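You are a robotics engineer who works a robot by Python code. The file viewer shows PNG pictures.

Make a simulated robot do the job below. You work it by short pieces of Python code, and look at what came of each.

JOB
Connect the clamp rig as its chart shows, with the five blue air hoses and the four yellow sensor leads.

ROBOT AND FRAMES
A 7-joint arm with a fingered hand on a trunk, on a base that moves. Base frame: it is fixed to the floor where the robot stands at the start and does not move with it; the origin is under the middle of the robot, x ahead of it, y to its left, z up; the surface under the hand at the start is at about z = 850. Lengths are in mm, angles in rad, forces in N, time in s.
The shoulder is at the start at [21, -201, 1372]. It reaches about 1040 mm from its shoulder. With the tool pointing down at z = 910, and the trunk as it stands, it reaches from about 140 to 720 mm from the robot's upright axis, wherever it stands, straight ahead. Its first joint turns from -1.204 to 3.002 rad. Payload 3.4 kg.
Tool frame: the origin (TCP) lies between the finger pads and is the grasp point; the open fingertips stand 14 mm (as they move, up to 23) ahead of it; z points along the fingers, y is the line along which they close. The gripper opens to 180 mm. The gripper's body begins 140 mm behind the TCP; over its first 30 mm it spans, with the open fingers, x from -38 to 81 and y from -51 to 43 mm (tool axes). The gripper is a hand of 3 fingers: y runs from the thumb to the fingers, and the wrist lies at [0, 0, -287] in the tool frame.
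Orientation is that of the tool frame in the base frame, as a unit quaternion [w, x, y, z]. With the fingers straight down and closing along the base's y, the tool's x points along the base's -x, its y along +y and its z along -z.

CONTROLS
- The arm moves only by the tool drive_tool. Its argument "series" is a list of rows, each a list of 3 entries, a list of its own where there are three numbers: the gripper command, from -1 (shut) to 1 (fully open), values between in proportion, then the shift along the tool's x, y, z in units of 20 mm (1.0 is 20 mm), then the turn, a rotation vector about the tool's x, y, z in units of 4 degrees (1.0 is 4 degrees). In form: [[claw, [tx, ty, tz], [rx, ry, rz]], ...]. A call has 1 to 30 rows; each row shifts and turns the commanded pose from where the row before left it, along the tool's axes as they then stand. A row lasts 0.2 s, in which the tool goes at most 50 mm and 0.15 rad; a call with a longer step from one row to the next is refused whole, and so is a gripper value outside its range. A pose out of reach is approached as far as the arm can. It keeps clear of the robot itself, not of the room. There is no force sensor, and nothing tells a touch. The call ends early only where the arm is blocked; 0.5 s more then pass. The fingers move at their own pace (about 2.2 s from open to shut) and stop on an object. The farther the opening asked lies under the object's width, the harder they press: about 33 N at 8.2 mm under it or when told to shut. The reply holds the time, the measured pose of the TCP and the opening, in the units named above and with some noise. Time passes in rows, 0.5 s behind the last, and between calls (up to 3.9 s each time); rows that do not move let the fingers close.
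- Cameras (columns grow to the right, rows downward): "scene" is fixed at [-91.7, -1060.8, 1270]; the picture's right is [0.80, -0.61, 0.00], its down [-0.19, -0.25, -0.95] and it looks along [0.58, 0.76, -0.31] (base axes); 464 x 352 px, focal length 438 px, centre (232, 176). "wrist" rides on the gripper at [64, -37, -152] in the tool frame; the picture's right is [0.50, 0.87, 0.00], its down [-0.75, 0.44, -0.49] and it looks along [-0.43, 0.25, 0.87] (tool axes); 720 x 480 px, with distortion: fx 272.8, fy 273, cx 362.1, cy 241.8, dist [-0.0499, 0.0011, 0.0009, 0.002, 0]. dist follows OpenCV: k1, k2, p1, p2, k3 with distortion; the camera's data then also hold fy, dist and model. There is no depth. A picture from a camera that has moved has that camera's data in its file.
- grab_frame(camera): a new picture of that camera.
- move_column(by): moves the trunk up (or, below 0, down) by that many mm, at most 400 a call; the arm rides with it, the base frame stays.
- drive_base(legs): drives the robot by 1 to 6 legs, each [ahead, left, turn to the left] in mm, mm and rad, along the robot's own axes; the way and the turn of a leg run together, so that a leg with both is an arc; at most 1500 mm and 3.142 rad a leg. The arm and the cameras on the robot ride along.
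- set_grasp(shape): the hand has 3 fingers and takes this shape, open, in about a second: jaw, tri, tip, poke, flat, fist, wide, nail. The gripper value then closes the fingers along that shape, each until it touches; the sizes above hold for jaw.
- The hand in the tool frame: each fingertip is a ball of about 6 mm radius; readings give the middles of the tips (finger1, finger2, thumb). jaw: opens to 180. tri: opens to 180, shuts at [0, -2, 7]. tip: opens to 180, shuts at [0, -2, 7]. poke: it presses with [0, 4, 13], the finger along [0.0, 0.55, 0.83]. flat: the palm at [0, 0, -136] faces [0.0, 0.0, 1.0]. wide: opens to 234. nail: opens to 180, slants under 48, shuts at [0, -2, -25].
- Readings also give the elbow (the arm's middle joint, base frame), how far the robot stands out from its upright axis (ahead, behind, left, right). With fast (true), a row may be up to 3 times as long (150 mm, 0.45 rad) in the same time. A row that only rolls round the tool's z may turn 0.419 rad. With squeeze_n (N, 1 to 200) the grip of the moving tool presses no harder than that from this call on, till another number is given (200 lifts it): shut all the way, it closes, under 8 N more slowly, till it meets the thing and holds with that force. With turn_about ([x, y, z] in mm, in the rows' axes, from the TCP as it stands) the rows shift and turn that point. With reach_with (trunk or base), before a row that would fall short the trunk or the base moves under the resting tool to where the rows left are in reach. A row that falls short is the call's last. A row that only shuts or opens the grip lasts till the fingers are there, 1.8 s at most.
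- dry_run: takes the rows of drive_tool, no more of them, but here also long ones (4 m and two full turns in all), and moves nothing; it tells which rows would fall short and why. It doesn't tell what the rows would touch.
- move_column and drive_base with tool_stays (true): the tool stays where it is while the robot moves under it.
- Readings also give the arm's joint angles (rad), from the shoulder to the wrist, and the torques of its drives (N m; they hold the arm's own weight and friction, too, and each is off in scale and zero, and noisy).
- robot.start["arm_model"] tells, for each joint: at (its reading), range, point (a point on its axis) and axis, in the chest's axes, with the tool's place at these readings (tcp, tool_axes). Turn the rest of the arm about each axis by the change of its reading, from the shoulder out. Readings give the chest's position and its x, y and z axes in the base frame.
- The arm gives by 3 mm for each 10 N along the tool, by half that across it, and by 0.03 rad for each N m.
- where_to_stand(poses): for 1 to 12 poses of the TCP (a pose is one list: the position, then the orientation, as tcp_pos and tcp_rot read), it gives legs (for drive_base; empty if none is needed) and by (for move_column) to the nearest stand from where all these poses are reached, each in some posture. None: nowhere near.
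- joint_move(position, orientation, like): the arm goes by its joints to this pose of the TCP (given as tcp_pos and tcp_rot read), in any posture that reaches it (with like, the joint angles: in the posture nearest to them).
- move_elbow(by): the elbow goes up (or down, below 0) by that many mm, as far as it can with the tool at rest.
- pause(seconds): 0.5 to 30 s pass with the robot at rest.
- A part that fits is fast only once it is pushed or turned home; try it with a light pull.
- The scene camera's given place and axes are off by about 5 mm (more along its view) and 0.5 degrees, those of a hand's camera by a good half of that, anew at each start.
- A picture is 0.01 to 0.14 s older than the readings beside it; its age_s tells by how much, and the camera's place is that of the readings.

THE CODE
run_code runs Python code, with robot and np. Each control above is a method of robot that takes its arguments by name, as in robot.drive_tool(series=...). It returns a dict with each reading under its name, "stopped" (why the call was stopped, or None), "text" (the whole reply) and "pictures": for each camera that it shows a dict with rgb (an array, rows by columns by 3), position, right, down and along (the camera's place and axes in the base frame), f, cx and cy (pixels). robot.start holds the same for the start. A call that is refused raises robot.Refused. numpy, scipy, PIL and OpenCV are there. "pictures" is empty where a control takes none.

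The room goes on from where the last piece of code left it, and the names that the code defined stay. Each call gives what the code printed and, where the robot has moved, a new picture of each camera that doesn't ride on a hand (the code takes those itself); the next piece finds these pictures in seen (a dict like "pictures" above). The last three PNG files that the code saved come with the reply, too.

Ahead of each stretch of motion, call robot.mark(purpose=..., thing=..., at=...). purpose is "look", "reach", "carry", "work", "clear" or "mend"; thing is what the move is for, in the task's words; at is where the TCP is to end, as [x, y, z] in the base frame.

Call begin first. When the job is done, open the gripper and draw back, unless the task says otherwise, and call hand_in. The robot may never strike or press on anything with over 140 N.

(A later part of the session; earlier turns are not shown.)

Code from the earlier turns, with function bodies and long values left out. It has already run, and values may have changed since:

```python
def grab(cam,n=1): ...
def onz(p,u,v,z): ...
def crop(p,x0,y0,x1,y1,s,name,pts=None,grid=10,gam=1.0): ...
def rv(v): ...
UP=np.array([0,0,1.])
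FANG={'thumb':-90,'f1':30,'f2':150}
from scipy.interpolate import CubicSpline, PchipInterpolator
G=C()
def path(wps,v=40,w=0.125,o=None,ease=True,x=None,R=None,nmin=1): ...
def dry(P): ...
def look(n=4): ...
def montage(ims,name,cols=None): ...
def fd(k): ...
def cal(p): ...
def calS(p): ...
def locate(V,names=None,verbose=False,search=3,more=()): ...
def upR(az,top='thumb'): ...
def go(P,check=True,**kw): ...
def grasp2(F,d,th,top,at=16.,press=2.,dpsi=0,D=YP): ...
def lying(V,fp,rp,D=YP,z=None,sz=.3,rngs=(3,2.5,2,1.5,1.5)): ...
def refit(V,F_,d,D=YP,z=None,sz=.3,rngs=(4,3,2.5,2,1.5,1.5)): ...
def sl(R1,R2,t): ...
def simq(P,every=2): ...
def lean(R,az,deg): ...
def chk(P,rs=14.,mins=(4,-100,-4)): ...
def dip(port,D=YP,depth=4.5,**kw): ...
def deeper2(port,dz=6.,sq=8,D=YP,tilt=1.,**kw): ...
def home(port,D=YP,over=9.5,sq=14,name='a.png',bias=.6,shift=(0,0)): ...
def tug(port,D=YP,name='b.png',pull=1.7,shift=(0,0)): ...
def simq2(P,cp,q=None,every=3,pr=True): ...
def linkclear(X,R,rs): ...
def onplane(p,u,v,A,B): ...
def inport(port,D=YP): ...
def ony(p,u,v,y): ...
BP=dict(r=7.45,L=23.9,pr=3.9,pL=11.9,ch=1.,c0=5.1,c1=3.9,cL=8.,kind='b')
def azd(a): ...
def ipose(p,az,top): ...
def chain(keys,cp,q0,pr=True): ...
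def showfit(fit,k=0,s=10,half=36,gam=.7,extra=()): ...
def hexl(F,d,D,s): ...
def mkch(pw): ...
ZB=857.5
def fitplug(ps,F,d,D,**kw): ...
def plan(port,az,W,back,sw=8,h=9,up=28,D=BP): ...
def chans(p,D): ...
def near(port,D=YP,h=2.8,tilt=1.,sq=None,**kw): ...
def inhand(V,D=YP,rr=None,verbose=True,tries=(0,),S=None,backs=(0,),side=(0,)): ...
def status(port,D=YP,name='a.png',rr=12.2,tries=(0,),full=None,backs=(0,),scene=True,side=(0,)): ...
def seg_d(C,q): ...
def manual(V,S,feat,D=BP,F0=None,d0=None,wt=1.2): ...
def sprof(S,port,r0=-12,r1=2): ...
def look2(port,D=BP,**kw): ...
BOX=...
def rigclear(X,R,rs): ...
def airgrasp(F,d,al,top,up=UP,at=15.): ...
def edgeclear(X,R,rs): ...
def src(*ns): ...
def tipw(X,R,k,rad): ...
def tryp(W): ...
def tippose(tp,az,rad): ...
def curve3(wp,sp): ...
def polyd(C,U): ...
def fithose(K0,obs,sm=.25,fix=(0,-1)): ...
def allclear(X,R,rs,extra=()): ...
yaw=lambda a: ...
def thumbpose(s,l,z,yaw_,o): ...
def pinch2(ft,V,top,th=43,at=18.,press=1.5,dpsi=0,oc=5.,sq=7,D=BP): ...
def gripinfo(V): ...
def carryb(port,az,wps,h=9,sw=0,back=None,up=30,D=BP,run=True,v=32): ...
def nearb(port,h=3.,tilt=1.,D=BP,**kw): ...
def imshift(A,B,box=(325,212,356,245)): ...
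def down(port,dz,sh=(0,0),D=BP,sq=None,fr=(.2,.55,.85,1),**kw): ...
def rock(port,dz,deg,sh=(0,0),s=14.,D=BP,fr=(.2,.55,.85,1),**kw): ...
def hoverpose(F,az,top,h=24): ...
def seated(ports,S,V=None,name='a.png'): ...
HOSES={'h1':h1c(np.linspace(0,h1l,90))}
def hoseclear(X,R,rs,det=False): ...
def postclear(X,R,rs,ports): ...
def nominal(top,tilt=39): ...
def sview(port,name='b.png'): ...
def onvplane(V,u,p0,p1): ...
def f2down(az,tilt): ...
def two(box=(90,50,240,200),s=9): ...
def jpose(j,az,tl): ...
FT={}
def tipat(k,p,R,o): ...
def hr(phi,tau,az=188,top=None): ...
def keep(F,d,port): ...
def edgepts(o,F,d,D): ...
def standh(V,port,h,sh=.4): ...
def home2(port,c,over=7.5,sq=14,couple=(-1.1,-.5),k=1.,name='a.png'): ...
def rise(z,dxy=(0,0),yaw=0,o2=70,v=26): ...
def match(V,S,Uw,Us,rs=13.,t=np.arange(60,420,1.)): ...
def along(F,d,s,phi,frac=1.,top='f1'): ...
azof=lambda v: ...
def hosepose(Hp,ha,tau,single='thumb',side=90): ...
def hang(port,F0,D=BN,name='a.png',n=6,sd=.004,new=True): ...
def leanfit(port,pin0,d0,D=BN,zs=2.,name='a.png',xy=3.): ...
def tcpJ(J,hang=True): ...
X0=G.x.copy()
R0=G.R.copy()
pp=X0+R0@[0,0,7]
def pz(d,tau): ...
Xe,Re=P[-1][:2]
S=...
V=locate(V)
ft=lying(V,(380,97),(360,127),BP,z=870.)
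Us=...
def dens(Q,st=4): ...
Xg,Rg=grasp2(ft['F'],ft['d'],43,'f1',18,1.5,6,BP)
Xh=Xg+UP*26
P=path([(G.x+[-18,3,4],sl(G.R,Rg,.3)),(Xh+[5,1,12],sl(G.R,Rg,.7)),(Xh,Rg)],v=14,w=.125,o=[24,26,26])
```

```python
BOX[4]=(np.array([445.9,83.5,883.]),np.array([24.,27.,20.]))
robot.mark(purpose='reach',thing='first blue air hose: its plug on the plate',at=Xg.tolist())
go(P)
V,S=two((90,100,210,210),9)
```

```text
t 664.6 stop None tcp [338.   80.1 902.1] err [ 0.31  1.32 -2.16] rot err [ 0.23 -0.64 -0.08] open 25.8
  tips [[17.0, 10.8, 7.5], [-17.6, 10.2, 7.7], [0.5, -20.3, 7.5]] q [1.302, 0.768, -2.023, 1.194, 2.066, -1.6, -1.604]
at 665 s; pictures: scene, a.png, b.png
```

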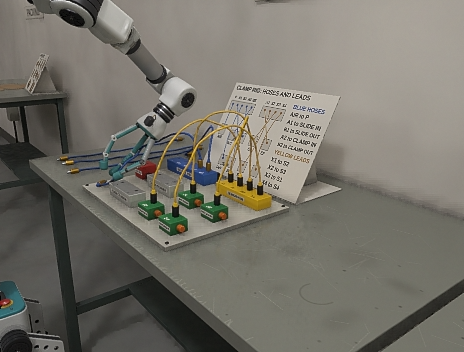

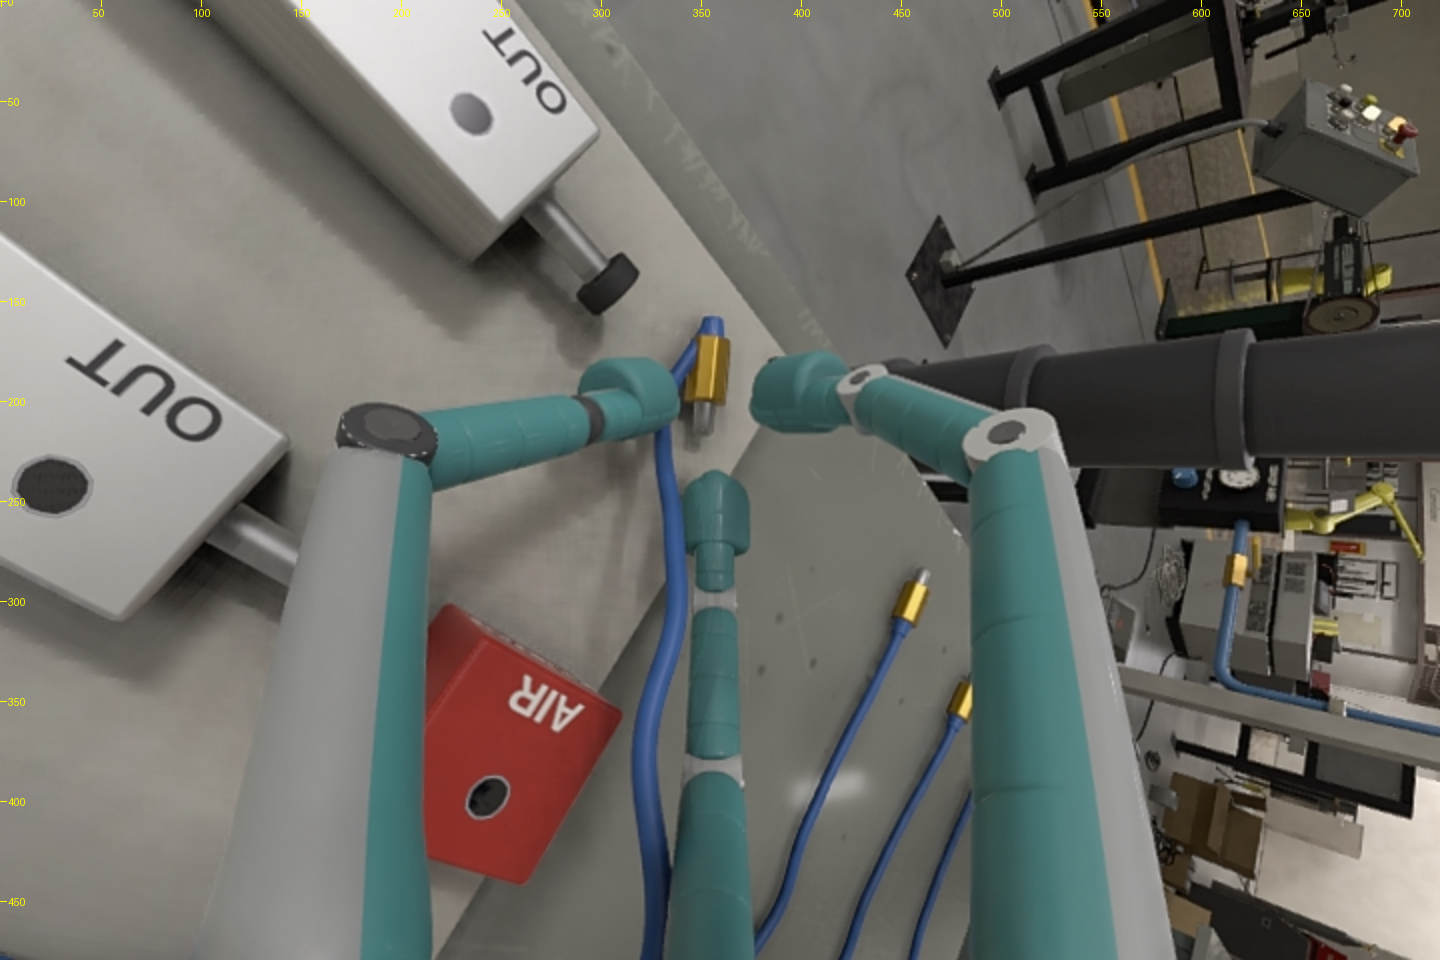

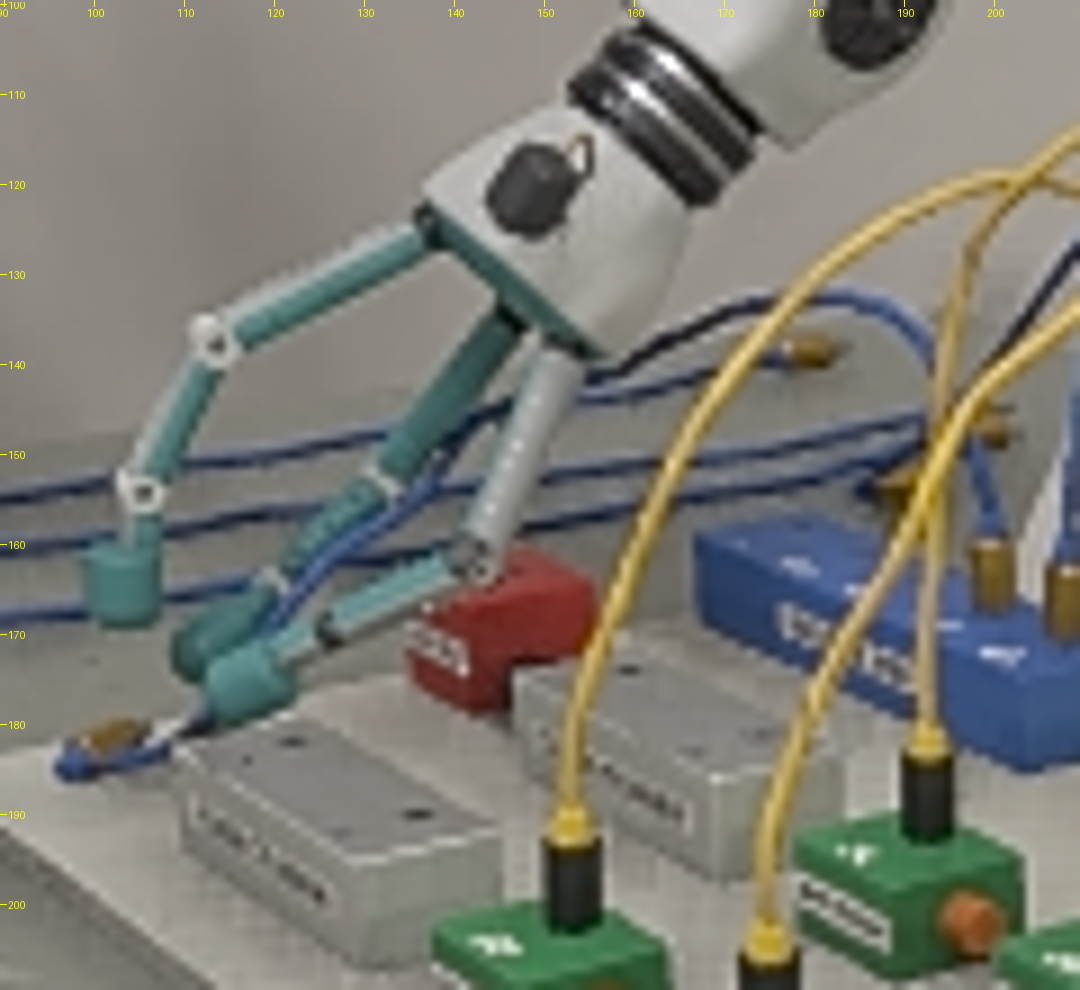

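```python
V=locate(V);G.V=V
ft=lying(V,(353,201),(356,169),BP,z=870.);FT['h1f']=ft;showfit(ft,s=10,half=45).save('a.png')
J=ft['F']-ft['d']*31.7;print('J',J, 'hose',onz(V,340,185,868),onz(V,331,215,874))
print([j['range'] for j in robot.start['arm_model']['joints']] if 'joints' in robot.start['arm_model'] else robot.start['arm_model'])
Xg,Rg=grasp2(ft['F'],ft['d'],43,'f1',18,1.5,0,BP);Xh=Xg+UP*26
print(rigclear(Xg,Rg,19))
Rm=lean(upR(135,'f1'),-40,12);Rm2=lean(upR(80,'f1'),235,22)
P=path([(np.r_[J[:2]+[18,3],925],Rm),(np.r_[J[:2]+[0,-3],925],Rm2),(Xh,Rg)],v=14,w=.135,o=26)
chk(P,19);simq(P,3)
```

```text
locate ['CO', 'SO', 'AIR'] rms px 0.06 tool-cmd [-0.78  2.49 -1.46] [ 0.24 -0.7  -0.  ]
F [310.05  86.9  869.99] az 32.7 dz 0.02 sd [0.21 0.15 0.29 0.02 0.01] rms 0.27 [74]
J [283.39  69.76 869.28] hose [307.84  72.24 868.  ] [332.7   77.89 874.  ]
{'at': [1.29643, 1.76435, -1.03777, 2.34677, 1.78757, -1.72194, -0.95941], 'range': [[-1.15192, 2.96706], [-0.40143, 2.56563], [-2.56563, 2.56563], [0.03491, 2.51327], [-2.86234, 2.86234], [-2.00713, 2.00713], [-3.00197, 3.00197]], 'point': [[18.7, -117.8, 1.3], [18.7, -192.7, 1.8], [-2.7, -305.9, 8.4], [-22.0, -575.4, 32.4], [87.0, -536.8, 56.3], [320.4, -453.5, 92.5], [320.6, -454.2, 37.5]], 'axis': [[0.0, -1.0, 0.006], [-0.2701, -0.0058, -0.9628], [-0.1853, -0.981, 0.0579], [-0.2474, 0.1036, 0.9634], [0.8086, 0.5699, 0.1464], [0.5746, -0.8183, 0.0123], [0.0036, -0.0125, -0.9999]], 'slides': [False, False, False, False, False, False, False], 'tcp': [321.5, -457.0, -194.7], 'tool_axes': [[-1.0, -0.0008, -0.0036], [-0.0007, 0.9999, -0.0125], [0.0036, -0.0125, -0.9999]]}
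[109.8 210.3  14.6  -2.9 105.7]
rows 22 min clearance chart/rig/table [164.37 -10.88  35.62] [ 0 21 21]
would fall short: row 20, 21, 22 (row 20: joint 3 at its end (1 is at the shoulder); short by 6.0 mm and 0.122 rad; another posture of the arm reaches the last pose; with reach_with the robot looks for a place from which the rows are in reach)
0 [ 1.31  0.82 -2.01  1.25  2.05 -1.57 -1.56] 0.0 0.0 [ 254.   -0. 1351.] [ 531.   37. 1112.]
3 [ 1.39  1.15 -2.    1.73  1.83 -1.29 -1.1 ] 0.0 0.0 [ 163.  -79. 1392.] [ 441.   23. 1172.]
6 [ 1.35  1.4  -1.98  2.09  1.43 -1.08 -0.61] 0.0 0.0 [  74. -114. 1404.] [ 347.   34. 1206.]
9 [ 1.28  1.53 -1.95  2.14  1.43 -0.9  -0.36] 0.0 0.0 [  24. -124. 1413.] [ 301.   -1. 1203.]
12 [ 1.21  1.64 -1.97  2.19  1.33 -0.68 -0.02] 0.0 0.0 [ -19. -127. 1425.] [ 249.  -20. 1196.]
15 [ 1.14  1.72 -2.03  2.21  1.21 -0.39  0.33] 0.0 0.0 [ -47. -126. 1436.] [ 201.  -35. 1179.]
18 [ 1.45  1.76 -2.48  2.15  0.99 -0.08  0.74] 0.1 0.0 [ -74. -123. 1419.] [ 153.  -47. 1140.]
21 [ 1.16  1.66 -2.24  2.14  1.93  0.22  0.12] 0.0 0.0 [ -34. -127. 1423.] [ 118.  -36. 1100.]
at 665 s; pictures: scene, a.png
```

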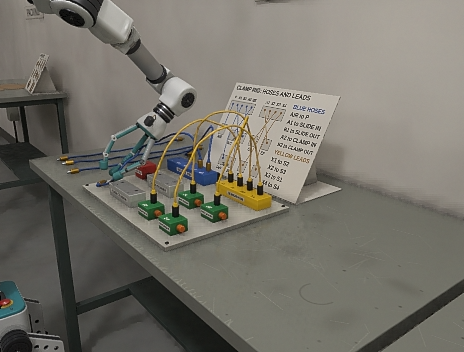

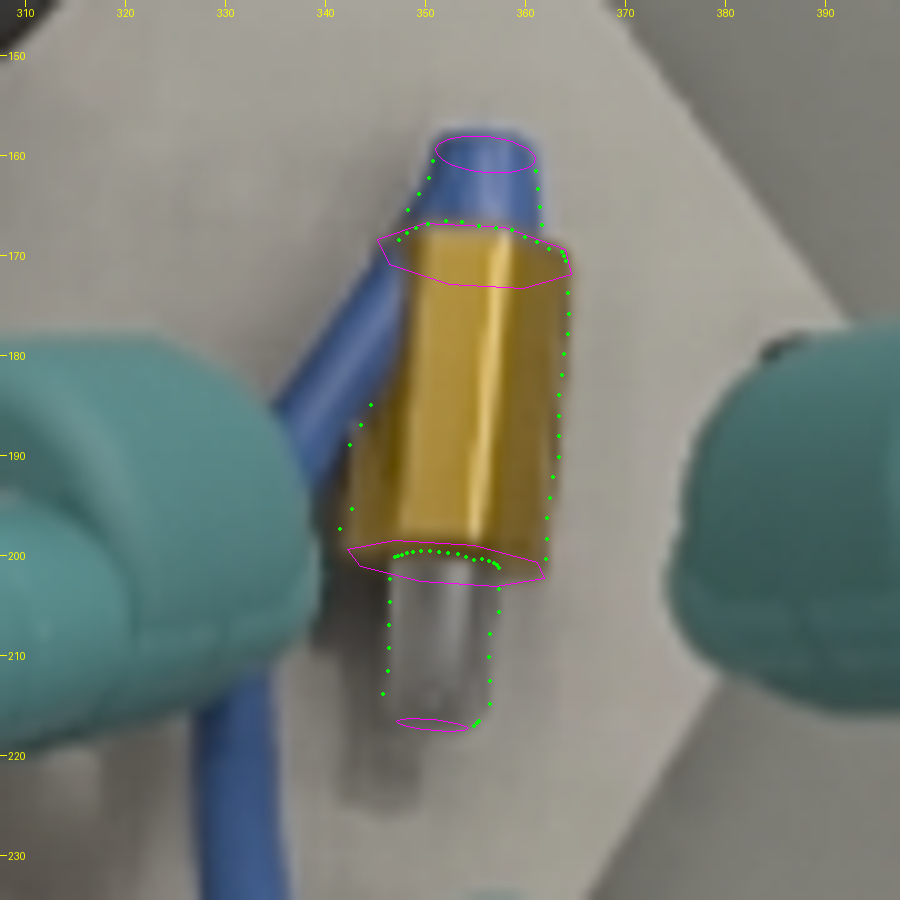

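```python
Us=[(97,185),(102,184.6),(107,183),(112,179),(116,174),(120,167.5),(124,162),(129,158.5),(134,155.5),(138,151),(141,147),(146,144.5),(157,141),(165,136),(174,133),(183,132.5),(190,135.5),(195,142),(199.5,158)]
match(V,S,[(347,174),(340,185),(330,215),(332,240),(336,270),(337,300),(331,330),(323,360),(322,390),(326,430),(326,475)],Us,rs=19.)
print(len(HOSES['h1'])*4)
x,R=V['tool']
for k,t in zip(('f1','f2','thumb'),V['tips']):print(k,(x+R@t).round(1))
crop(S,90,150,150,195,20,'a.png',grid=5,gam=.8)
```

```text
(347, 174) [([297.0, 71.0, 868.0], 35.5)]
(340, 185) [([308.0, 72.0, 868.0], 27.1)]
(330, 215) [([338.0, 72.0, 885.0], 0.8)]
(332, 240) [([360.0, 70.0, 912.0], 17.6)]
(336, 270) [([373.0, 77.0, 920.0], 29.9)]
(337, 300) [([385.0, 87.0, 920.0], 20.0)]
(331, 330) [([399.0, 90.0, 925.0], 17.6)]
(323, 360) [([412.0, 90.0, 932.0], 16.5)]
(322, 390) [([422.0, 92.0, 938.0], 9.7)]
(326, 430) [([433.0, 98.0, 945.0], 0.8)]
(326, 475) [([447.0, 106.0, 949.0], 5.0)]
424
f1 [318.   85.5 912.2]
f2 [341.4  98.5 890.3]
thumb [335.   63.6 890.5]
at 665 s; pictures: a.png
```

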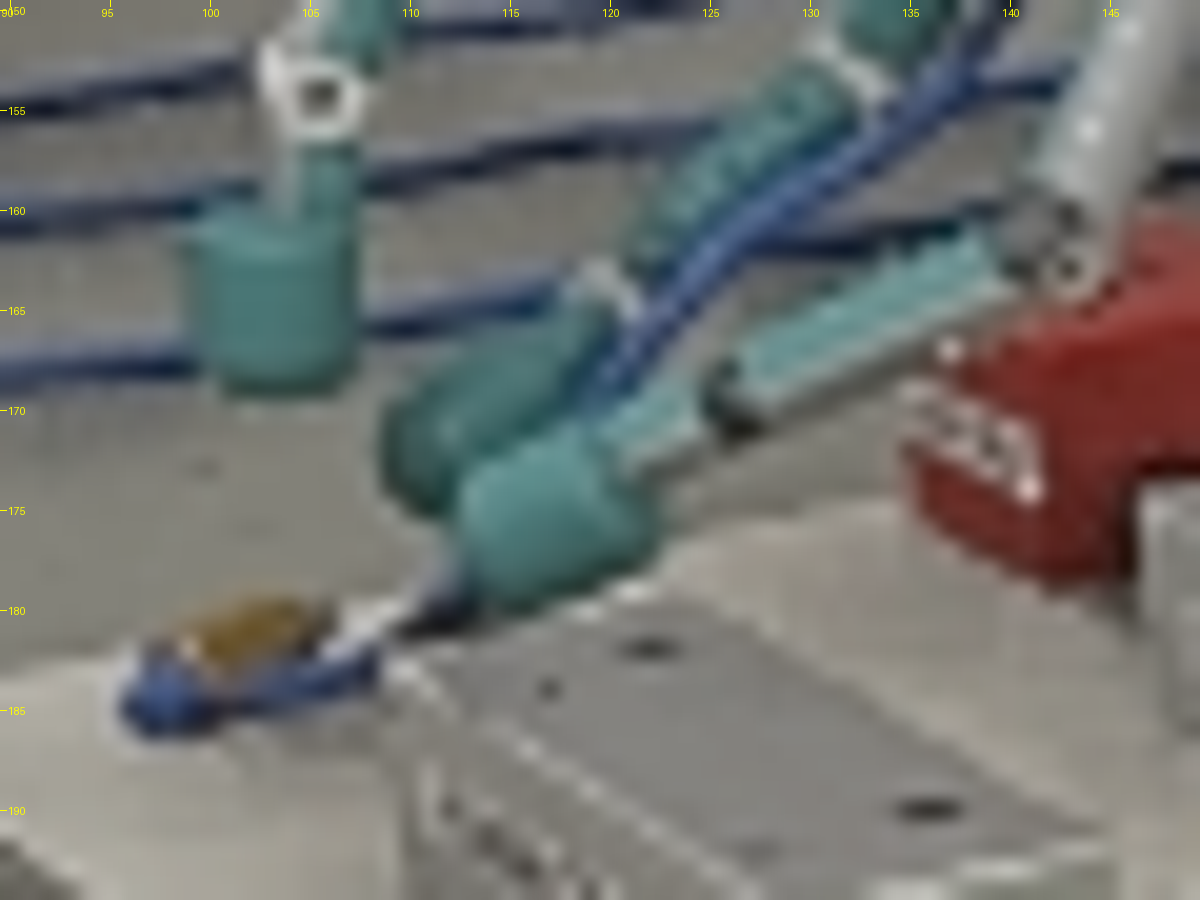

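```python
x,R=V['tool'];c=x+R@[0,0,7];Hp=np.array([337.5,72.5,884.5]);e=Hp-c;e=e-R[:,2]*(e@R[:,2])+R[:,2]*0;print(e,c+e)
Xg=G.x+e+[0,1.,.5];print(rigclear(Xg,G.R,19))
robot.mark(purpose='mend',thing='first blue air hose: lay its plug the right way round',at=Xg.tolist())
P=path([(Xg,G.R)],v=7,o=26)
go(P+[(Xg,G.R,0.)],squeeze_n=12)
V=locate(cal(look(4)));G.V=V;S=calS(grab('scene',16))
montage([crop(V,300,130,420,250,6,None,gam=.7),crop(S,92,155,132,195,18,None,grid=5,gam=.7)],'a.png')
```

```text
[  8.46 -10.23 -10.67] [340.39  71.97 887.3 ]
[13.3 80.8 30.4 13.   5.1]
t 667.2 stop None tcp [345.5  69.4 891.9] err [-0.65 -0.16 -2.19] rot err [ 0.08 -0.64 -0.14] open 0.0
  tips [[3.8, 3.6, 8.7], [-7.7, 7.4, 8.2], [0.5, -5.6, 8.7]] q [1.271, 0.737, -2.011, 1.103, 2.059, -1.616, -1.656]
locate ['CO', 'SO', 'AIR'] rms px 0.05 tool-cmd [-1.98  1.01 -1.4 ] [ 0.09 -0.67 -0.02]
at 667 s; pictures: scene, a.png
```

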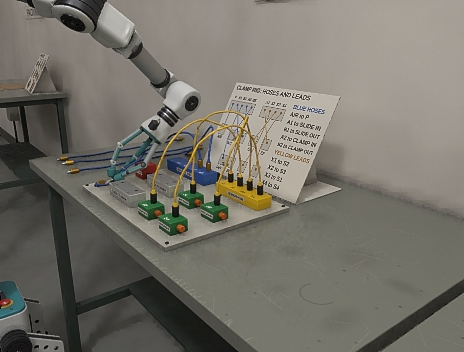

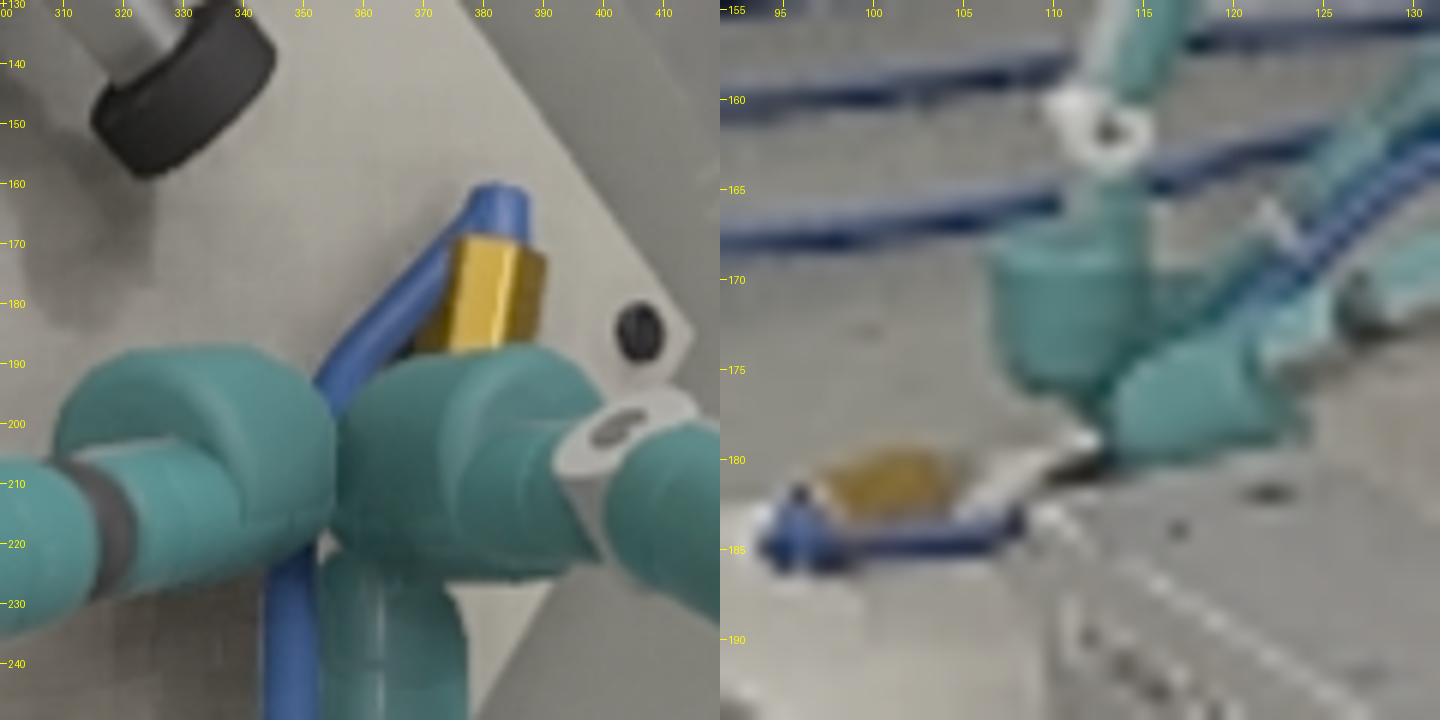

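```python
X0=G.x.copy();R0=G.R.copy();R1=rv(UP*np.radians(-10))@R0
P=path([(X0+[-2,4,25],R0),(X0+[-5,22,62],sl(R0,R1,.3)),(np.array([332,128,966.]),sl(R0,R1,.8)),(np.array([326,160,962.]),R1)],v=18,o=0.)
P+=[P[-1]]
chk(P,8);print(min(rigclear(x,R,8).min() for x,R,o in P))
go(P)
V,S=two((70,110,200,210),8)
```

```text
rows 10 min clearance chart/rig/table [139.36  -8.29  38.21] [0 0 0]
every row is in reach
16.6
t 669.7 stop None tcp [325.1 160.7 960.6] err [-0.9  0.7 -1.4] rot err [ 0.12 -0.38 -0.09] open 0.0
  tips [[1.5, 2.6, 6.9], [-2.4, 5.8, 6.8], [-1.0, -4.1, 8.2]] q [1.433, 0.867, -2.021, 1.501, 2.182, -1.518, -1.278]
at 671 s; pictures: scene, a.png, b.png
```

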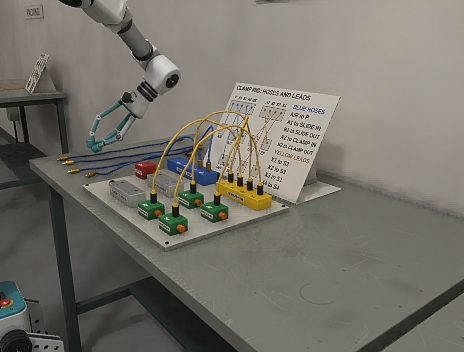

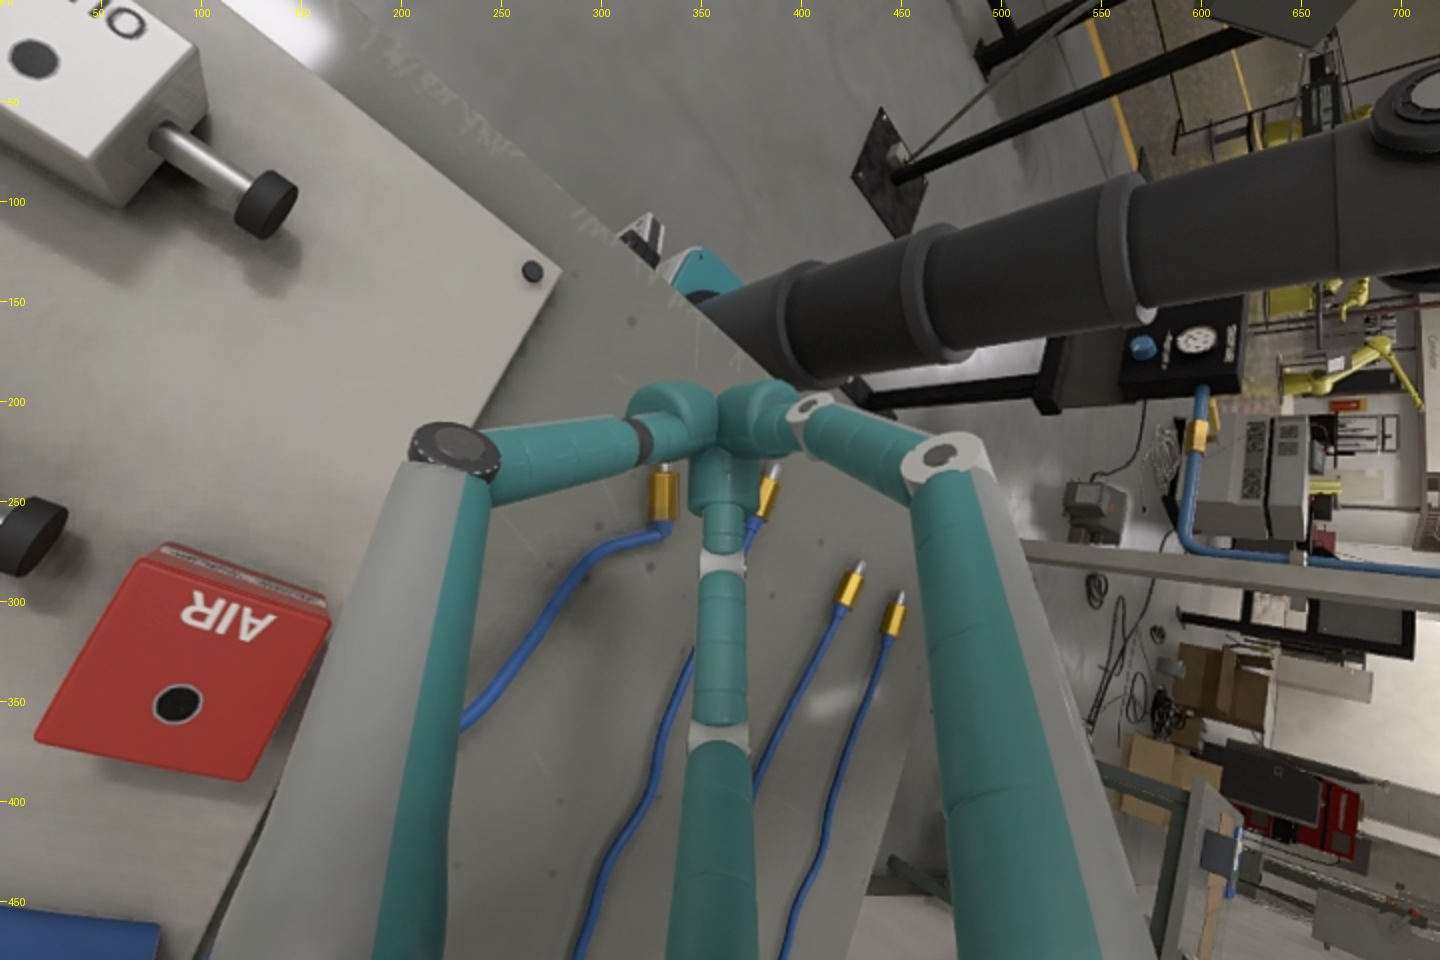

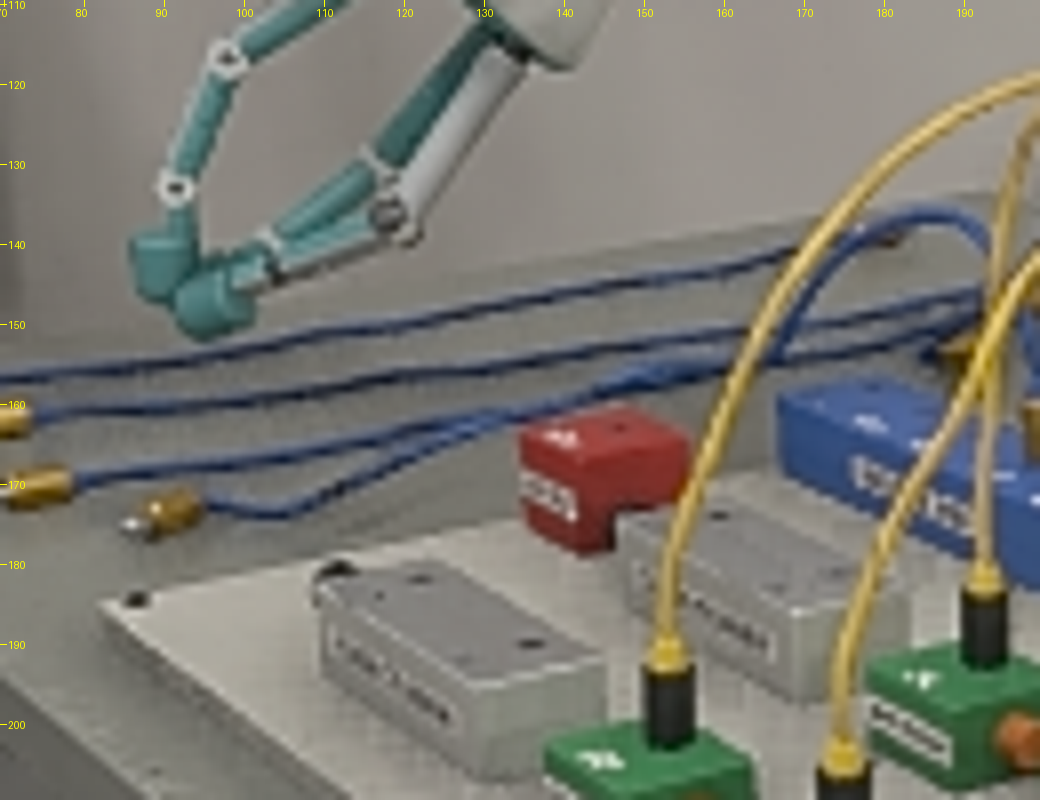

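```python
V=locate(V);G.V=V
ft=lying(V,(331.5,236),(332,259),BP,z=ZB);FT['h1f']=ft;showfit(ft,s=10,half=40).save('a.png')
J=ft['F']-ft['d']*31.7;print('J',J)
Us=[(95,172.5),(100,173.3),(105,173.8),(112,170.5),(120,166.5),(128,163),(138,160.5),(148,157),(158,155.5),(166,154.5),(169,147),(174,141),(180,137.5),(186,136),(191,138),(195,144),(199.5,158)]
match(V,S,[(325,268),(310,272),(297,277),(282,296),(265,322),(250,345),(232,361)],Us,rs=8.)
azp=azof(ft['d'])%360
for dp in(0,-10):
    Xg,Rg=grasp2(ft['F'],ft['d'],43,'f1',18,1.5,dp,BP);print(rigclear(Xg,Rg,19))
```

```text
locate ['SO', 'AIR'] rms px 0.04 tool-cmd [-3.34  2.74 -1.1 ] [ 0.08 -0.44 -0.05]
F [306.33 210.63 857.66] az -151.0 dz 0.00 sd [0.14 0.26 0.35 0.02 0.01] rms 0.17 [72]
J [334.04 226.02 857.53]
(325, 268) [([338.0, 220.0, 857.0], 99.8)]
(310, 272) [([349.0, 207.0, 856.0], 96.9)]
(297, 277) [([359.0, 196.0, 857.0], 94.6)]
(282, 296) [([380.0, 186.0, 867.0], 88.0)]
(265, 322) [([404.0, 178.0, 877.0], 86.4)]
(250, 345) [([422.0, 172.0, 884.0], 90.3)]
(232, 361) [([435.0, 163.0, 889.0], 94.3)]
[196.3 143.8 195.3  70.   92.5]
[186.1 136.3 187.1  62.3  77.8]
at 671 s; pictures: a.png
```

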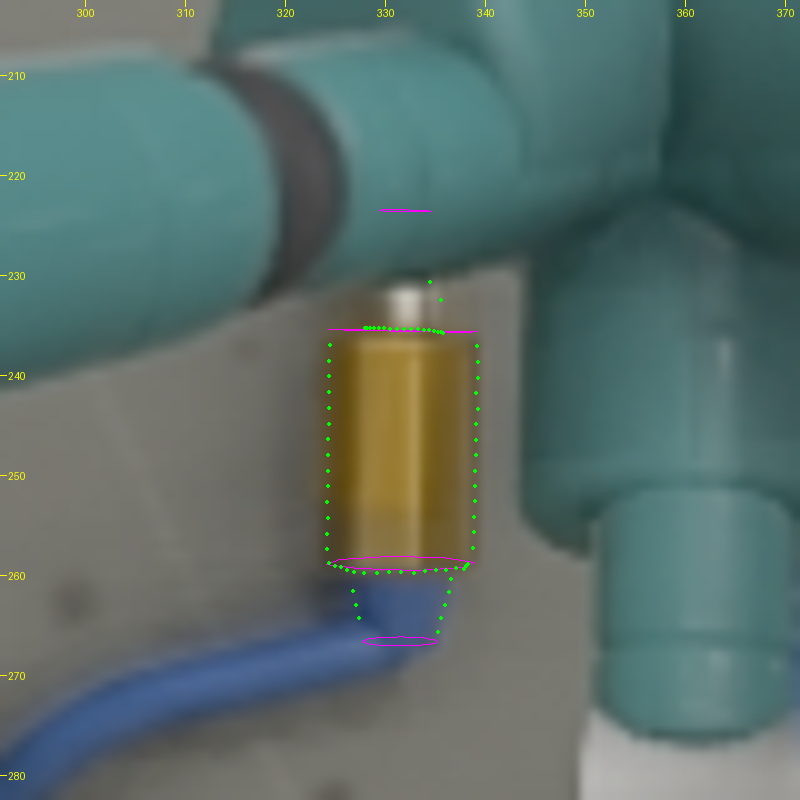

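```python
Xh,Rg=hoverpose(ft['F'],209,'f1',22);Xh=Xh-[-1.5,2,-1]
P=path([((G.x+Xh)/2+UP*8,sl(G.R,Rg,.6)),(Xh,Rg)],v=22,w=.13,o=[24,24])
print(chk(P,18,(4,-100,-4)));simq(P,3)
robot.mark(purpose='reach',thing='first blue air hose: its plug on the table',at=(Xh-UP*22).tolist())
go(P)
V=locate(cal(look(6)));G.V=V
ft=refit(V,ft['F'],ft['d'],BP,ZB);FT['h1f']=ft;showfit(ft,s=10,half=45).save('a.png')
```

```text
rows 8 min clearance chart/rig/table [184.37  61.8   20.5 ] [1 0 7]
every row is in reach
True
0 [ 1.42  0.84 -2.01  1.47  2.16 -1.56 -1.32] 0.0 0.0 [ 257.   -5. 1381.] [ 527.  102. 1157.]
3 [ 1.38  0.68 -2.02  1.48  2.01 -1.62 -1.45] 0.0 0.0 [ 291.   42. 1363.] [ 535.  199. 1136.]
6 [ 1.31  0.5  -2.07  1.49  1.83 -1.63 -1.56] 0.0 0.0 [ 318.  102. 1333.] [ 514.  302. 1094.]
7 [ 1.3   0.47 -2.08  1.48  1.8  -1.63 -1.58] 0.0 0.0 [ 320.  113. 1326.] [ 508.  319. 1085.]
t 672.8 stop None tcp [324.2 218.1 885.7] err [ 0.21  0.52 -3.06] rot err [ 0.16 -0.31 -0.17] open 24.8
  tips [[15.6, 9.2, 6.9], [-14.9, 8.3, 6.1], [-0.7, -18.1, 6.8]] q [1.316, 0.449, -2.114, 1.489, 1.819, -1.599, -1.567]
locate [] rms px 0.00 tool-cmd [-0.56  2.29 -1.64] [ 0.25 -0.47  0.01]
F [308.53 209.76 857.48] az -152.2 dz -0.04 sd [0.3  0.13 0.3  0.01 0.01] rms 0.29 [59]
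at 673 s; pictures: scene, a.png
```

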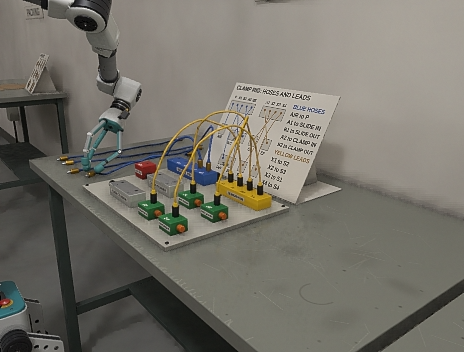

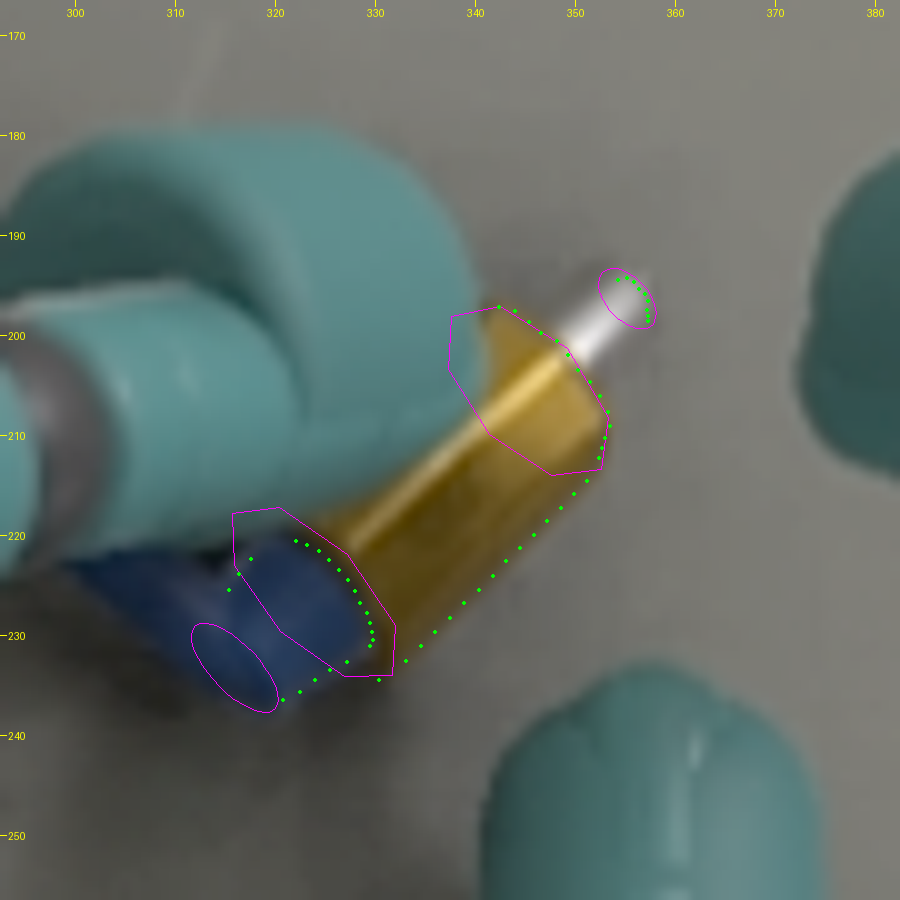

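```python
ft['d']=azd(208.3)
V=pinch2(ft,V,'f1');showfit(G.ft,s=10,half=45).save('a.png')
```

```text
t 674.6 stop None tcp [325.1 218.  865.7] err [-0.25  1.77 -1.68] rot err [ 0.11 -0.3   0.16] open 15.3
  tips [[9.1, 5.1, 6.8], [-12.6, 8.5, 6.7], [-0.2, -12.9, 7.0]] q [1.274, 0.426, -2.11, 1.421, 1.805, -1.588, -1.592]
locate [] rms px 0.00 tool-cmd [-0.26  3.03  0.93] [ 0.06 -0.4   0.22]
F [ 5.13  4.2  21.59] d [0.59 0.31 0.74] tilt 42.2 rms 0.16 [36] [ -8.31 -20.21 -19.34] [12.9  12.09 12.63]
tip radii [10.4 15.2 12.9] plug at tip plane: along top -6.7 side 1.6
at 675 s; pictures: scene, a.png
```

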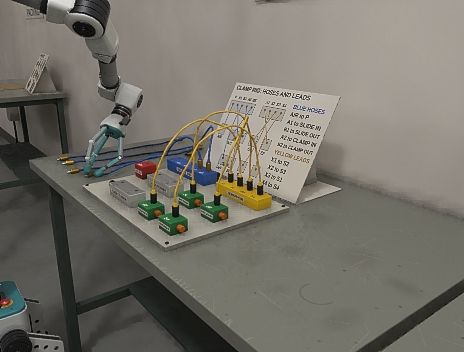

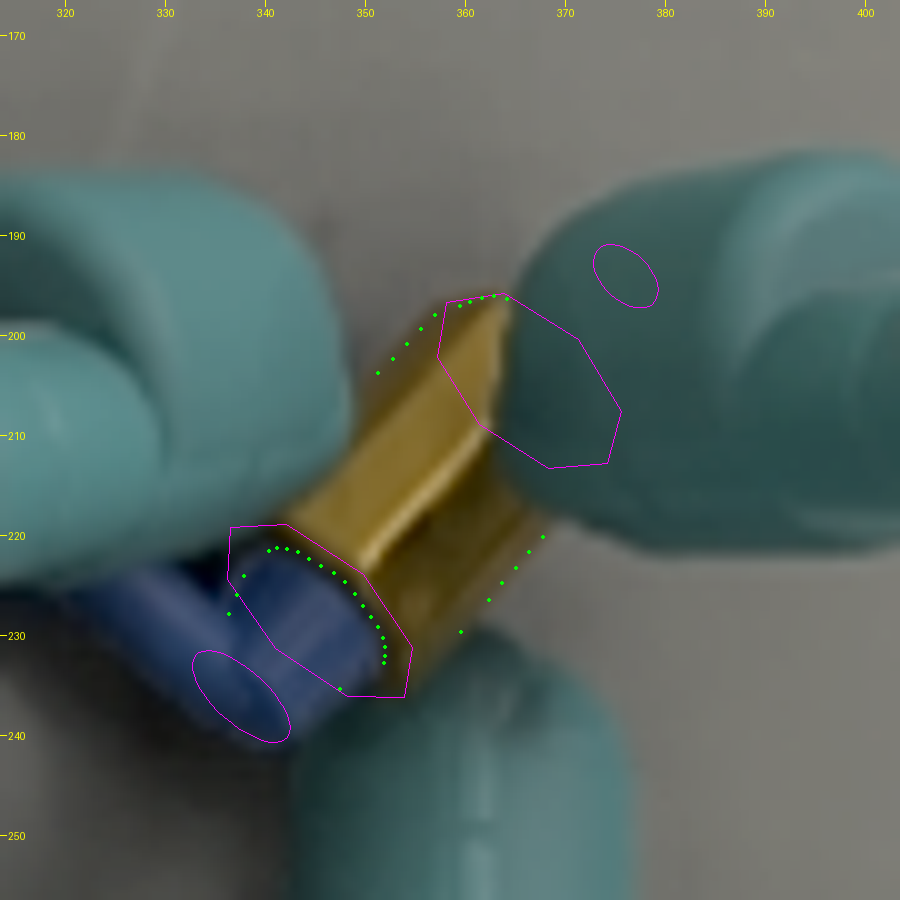

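```python
W=[((318,190,925),hr(200,-35,205)),((305,90,955),hr(180,-8,190)),((335,-30,965),hr(160,15,160)),((390,-80,962),hr(150,33,150))]
carryb('CI',148,W,h=10,back=(.1,0),up=14,run=False,v=30)
simq(G.P,3);print([allclear(x,R,13).min().round() for x,R,o in G.P[3:]])
```

```text
rows 20 min clearance chart/rig/table [212.13  21.56   4.58] [19 19  0]
every row is in reach
0 [ 1.27  0.44 -2.1   1.42  1.8  -1.6  -1.61] 0.0 0.0 [ 321.  124. 1318.] [ 511.  316. 1067.]
3 [ 1.33  0.53 -2.08  1.56  1.78 -1.59 -1.53] 0.0 0.0 [ 314.   92. 1342.] [ 502.  303. 1105.]
6 [ 1.44  0.93 -2.05  1.99  1.56 -1.42 -1.27] 0.0 0.0 [ 232.  -27. 1391.] [ 433.  211. 1194.]
9 [ 1.42  1.32 -2.01  2.21  1.29 -1.25 -1.17] 0.0 0.0 [ 102. -104. 1407.] [ 352.  107. 1237.]
12 [ 1.34  1.59 -1.99  2.25  1.01 -1.04 -1.04] 0.0 0.0 [   2. -124. 1422.] [ 289.   27. 1248.]
15 [ 1.26  1.67 -2.05  2.18  0.57 -0.81 -0.66] 0.0 0.0 [ -30. -124. 1428.] [ 253.   -7. 1228.]
18 [ 1.12  1.53 -2.09  1.95 -0.08 -0.75  0.01] 0.0 0.0 [  14. -122. 1407.] [ 257.   -2. 1166.]
19 [ 1.08  1.51 -2.08  1.91 -0.12 -0.74  0.06] 0.0 0.0 [  23. -120. 1401.] [ 257.   -1. 1152.]
[np.float64(72.0), np.float64(73.0), np.float64(69.0), np.float64(67.0), np.float64(68.0), np.float64(72.0), np.float64(76.0), np.float64(74.0), np.float64(58.0), np.float64(53.0), np.float64(52.0), np.float64(51.0), np.float64(49.0), np.float64(52.0), np.float64(45.0), np.float64(36.0), np.float64(22.0)]
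at 675 s; pictures: scene
```

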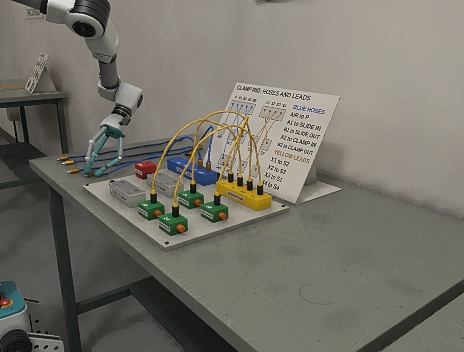

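```python
carryb('CI',148,W,h=10,back=(.1,0),up=14,run=True,v=30)
S=calS(grab('scene',16));crop(S,120,90,260,210,9,'c.png',grid=10,gam=.8)
```

```text
rows 20 min clearance chart/rig/table [212.13  21.56   4.58] [19 19  0]
every row is in reach
t 679.2 stop None tcp [423.7 -94.  938.8] err [-1.84  1.33 -0.75] rot err [ 0.39 -0.34 -0.15] open 13.0
  tips [[6.4, 2.9, 5.1], [-10.4, 9.0, 7.0], [-0.9, -12.1, 6.2]] q [1.253, 1.501, -2.257, 1.946, -0.122, -0.778, 0.077]
locate ['SI', 'B1', 'A1', 'SO', 'AIR'] rms px 0.14 tool-cmd [-2.06  1.7   0.56] [ 0.17 -0.74 -0.12]
F [ 3.49  1.73 23.59] d [0.53 0.21 0.82] tilt 34.5 rms 0.22 [28, 50] [-13.45 -19.46 -19.52] [13.07 11.91 11.48]
pin-port [ 1.59 -2.53 11.11] (wrist only [ 2.11 -2.68 11.01] ) dir [ 0.1  -0.12 -0.99]
tip radii [ 7.  13.8 12.1] plug at tip plane: along top -7.4 side 1.4
at 680 s; pictures: scene, a.png, b.png, c.png
```

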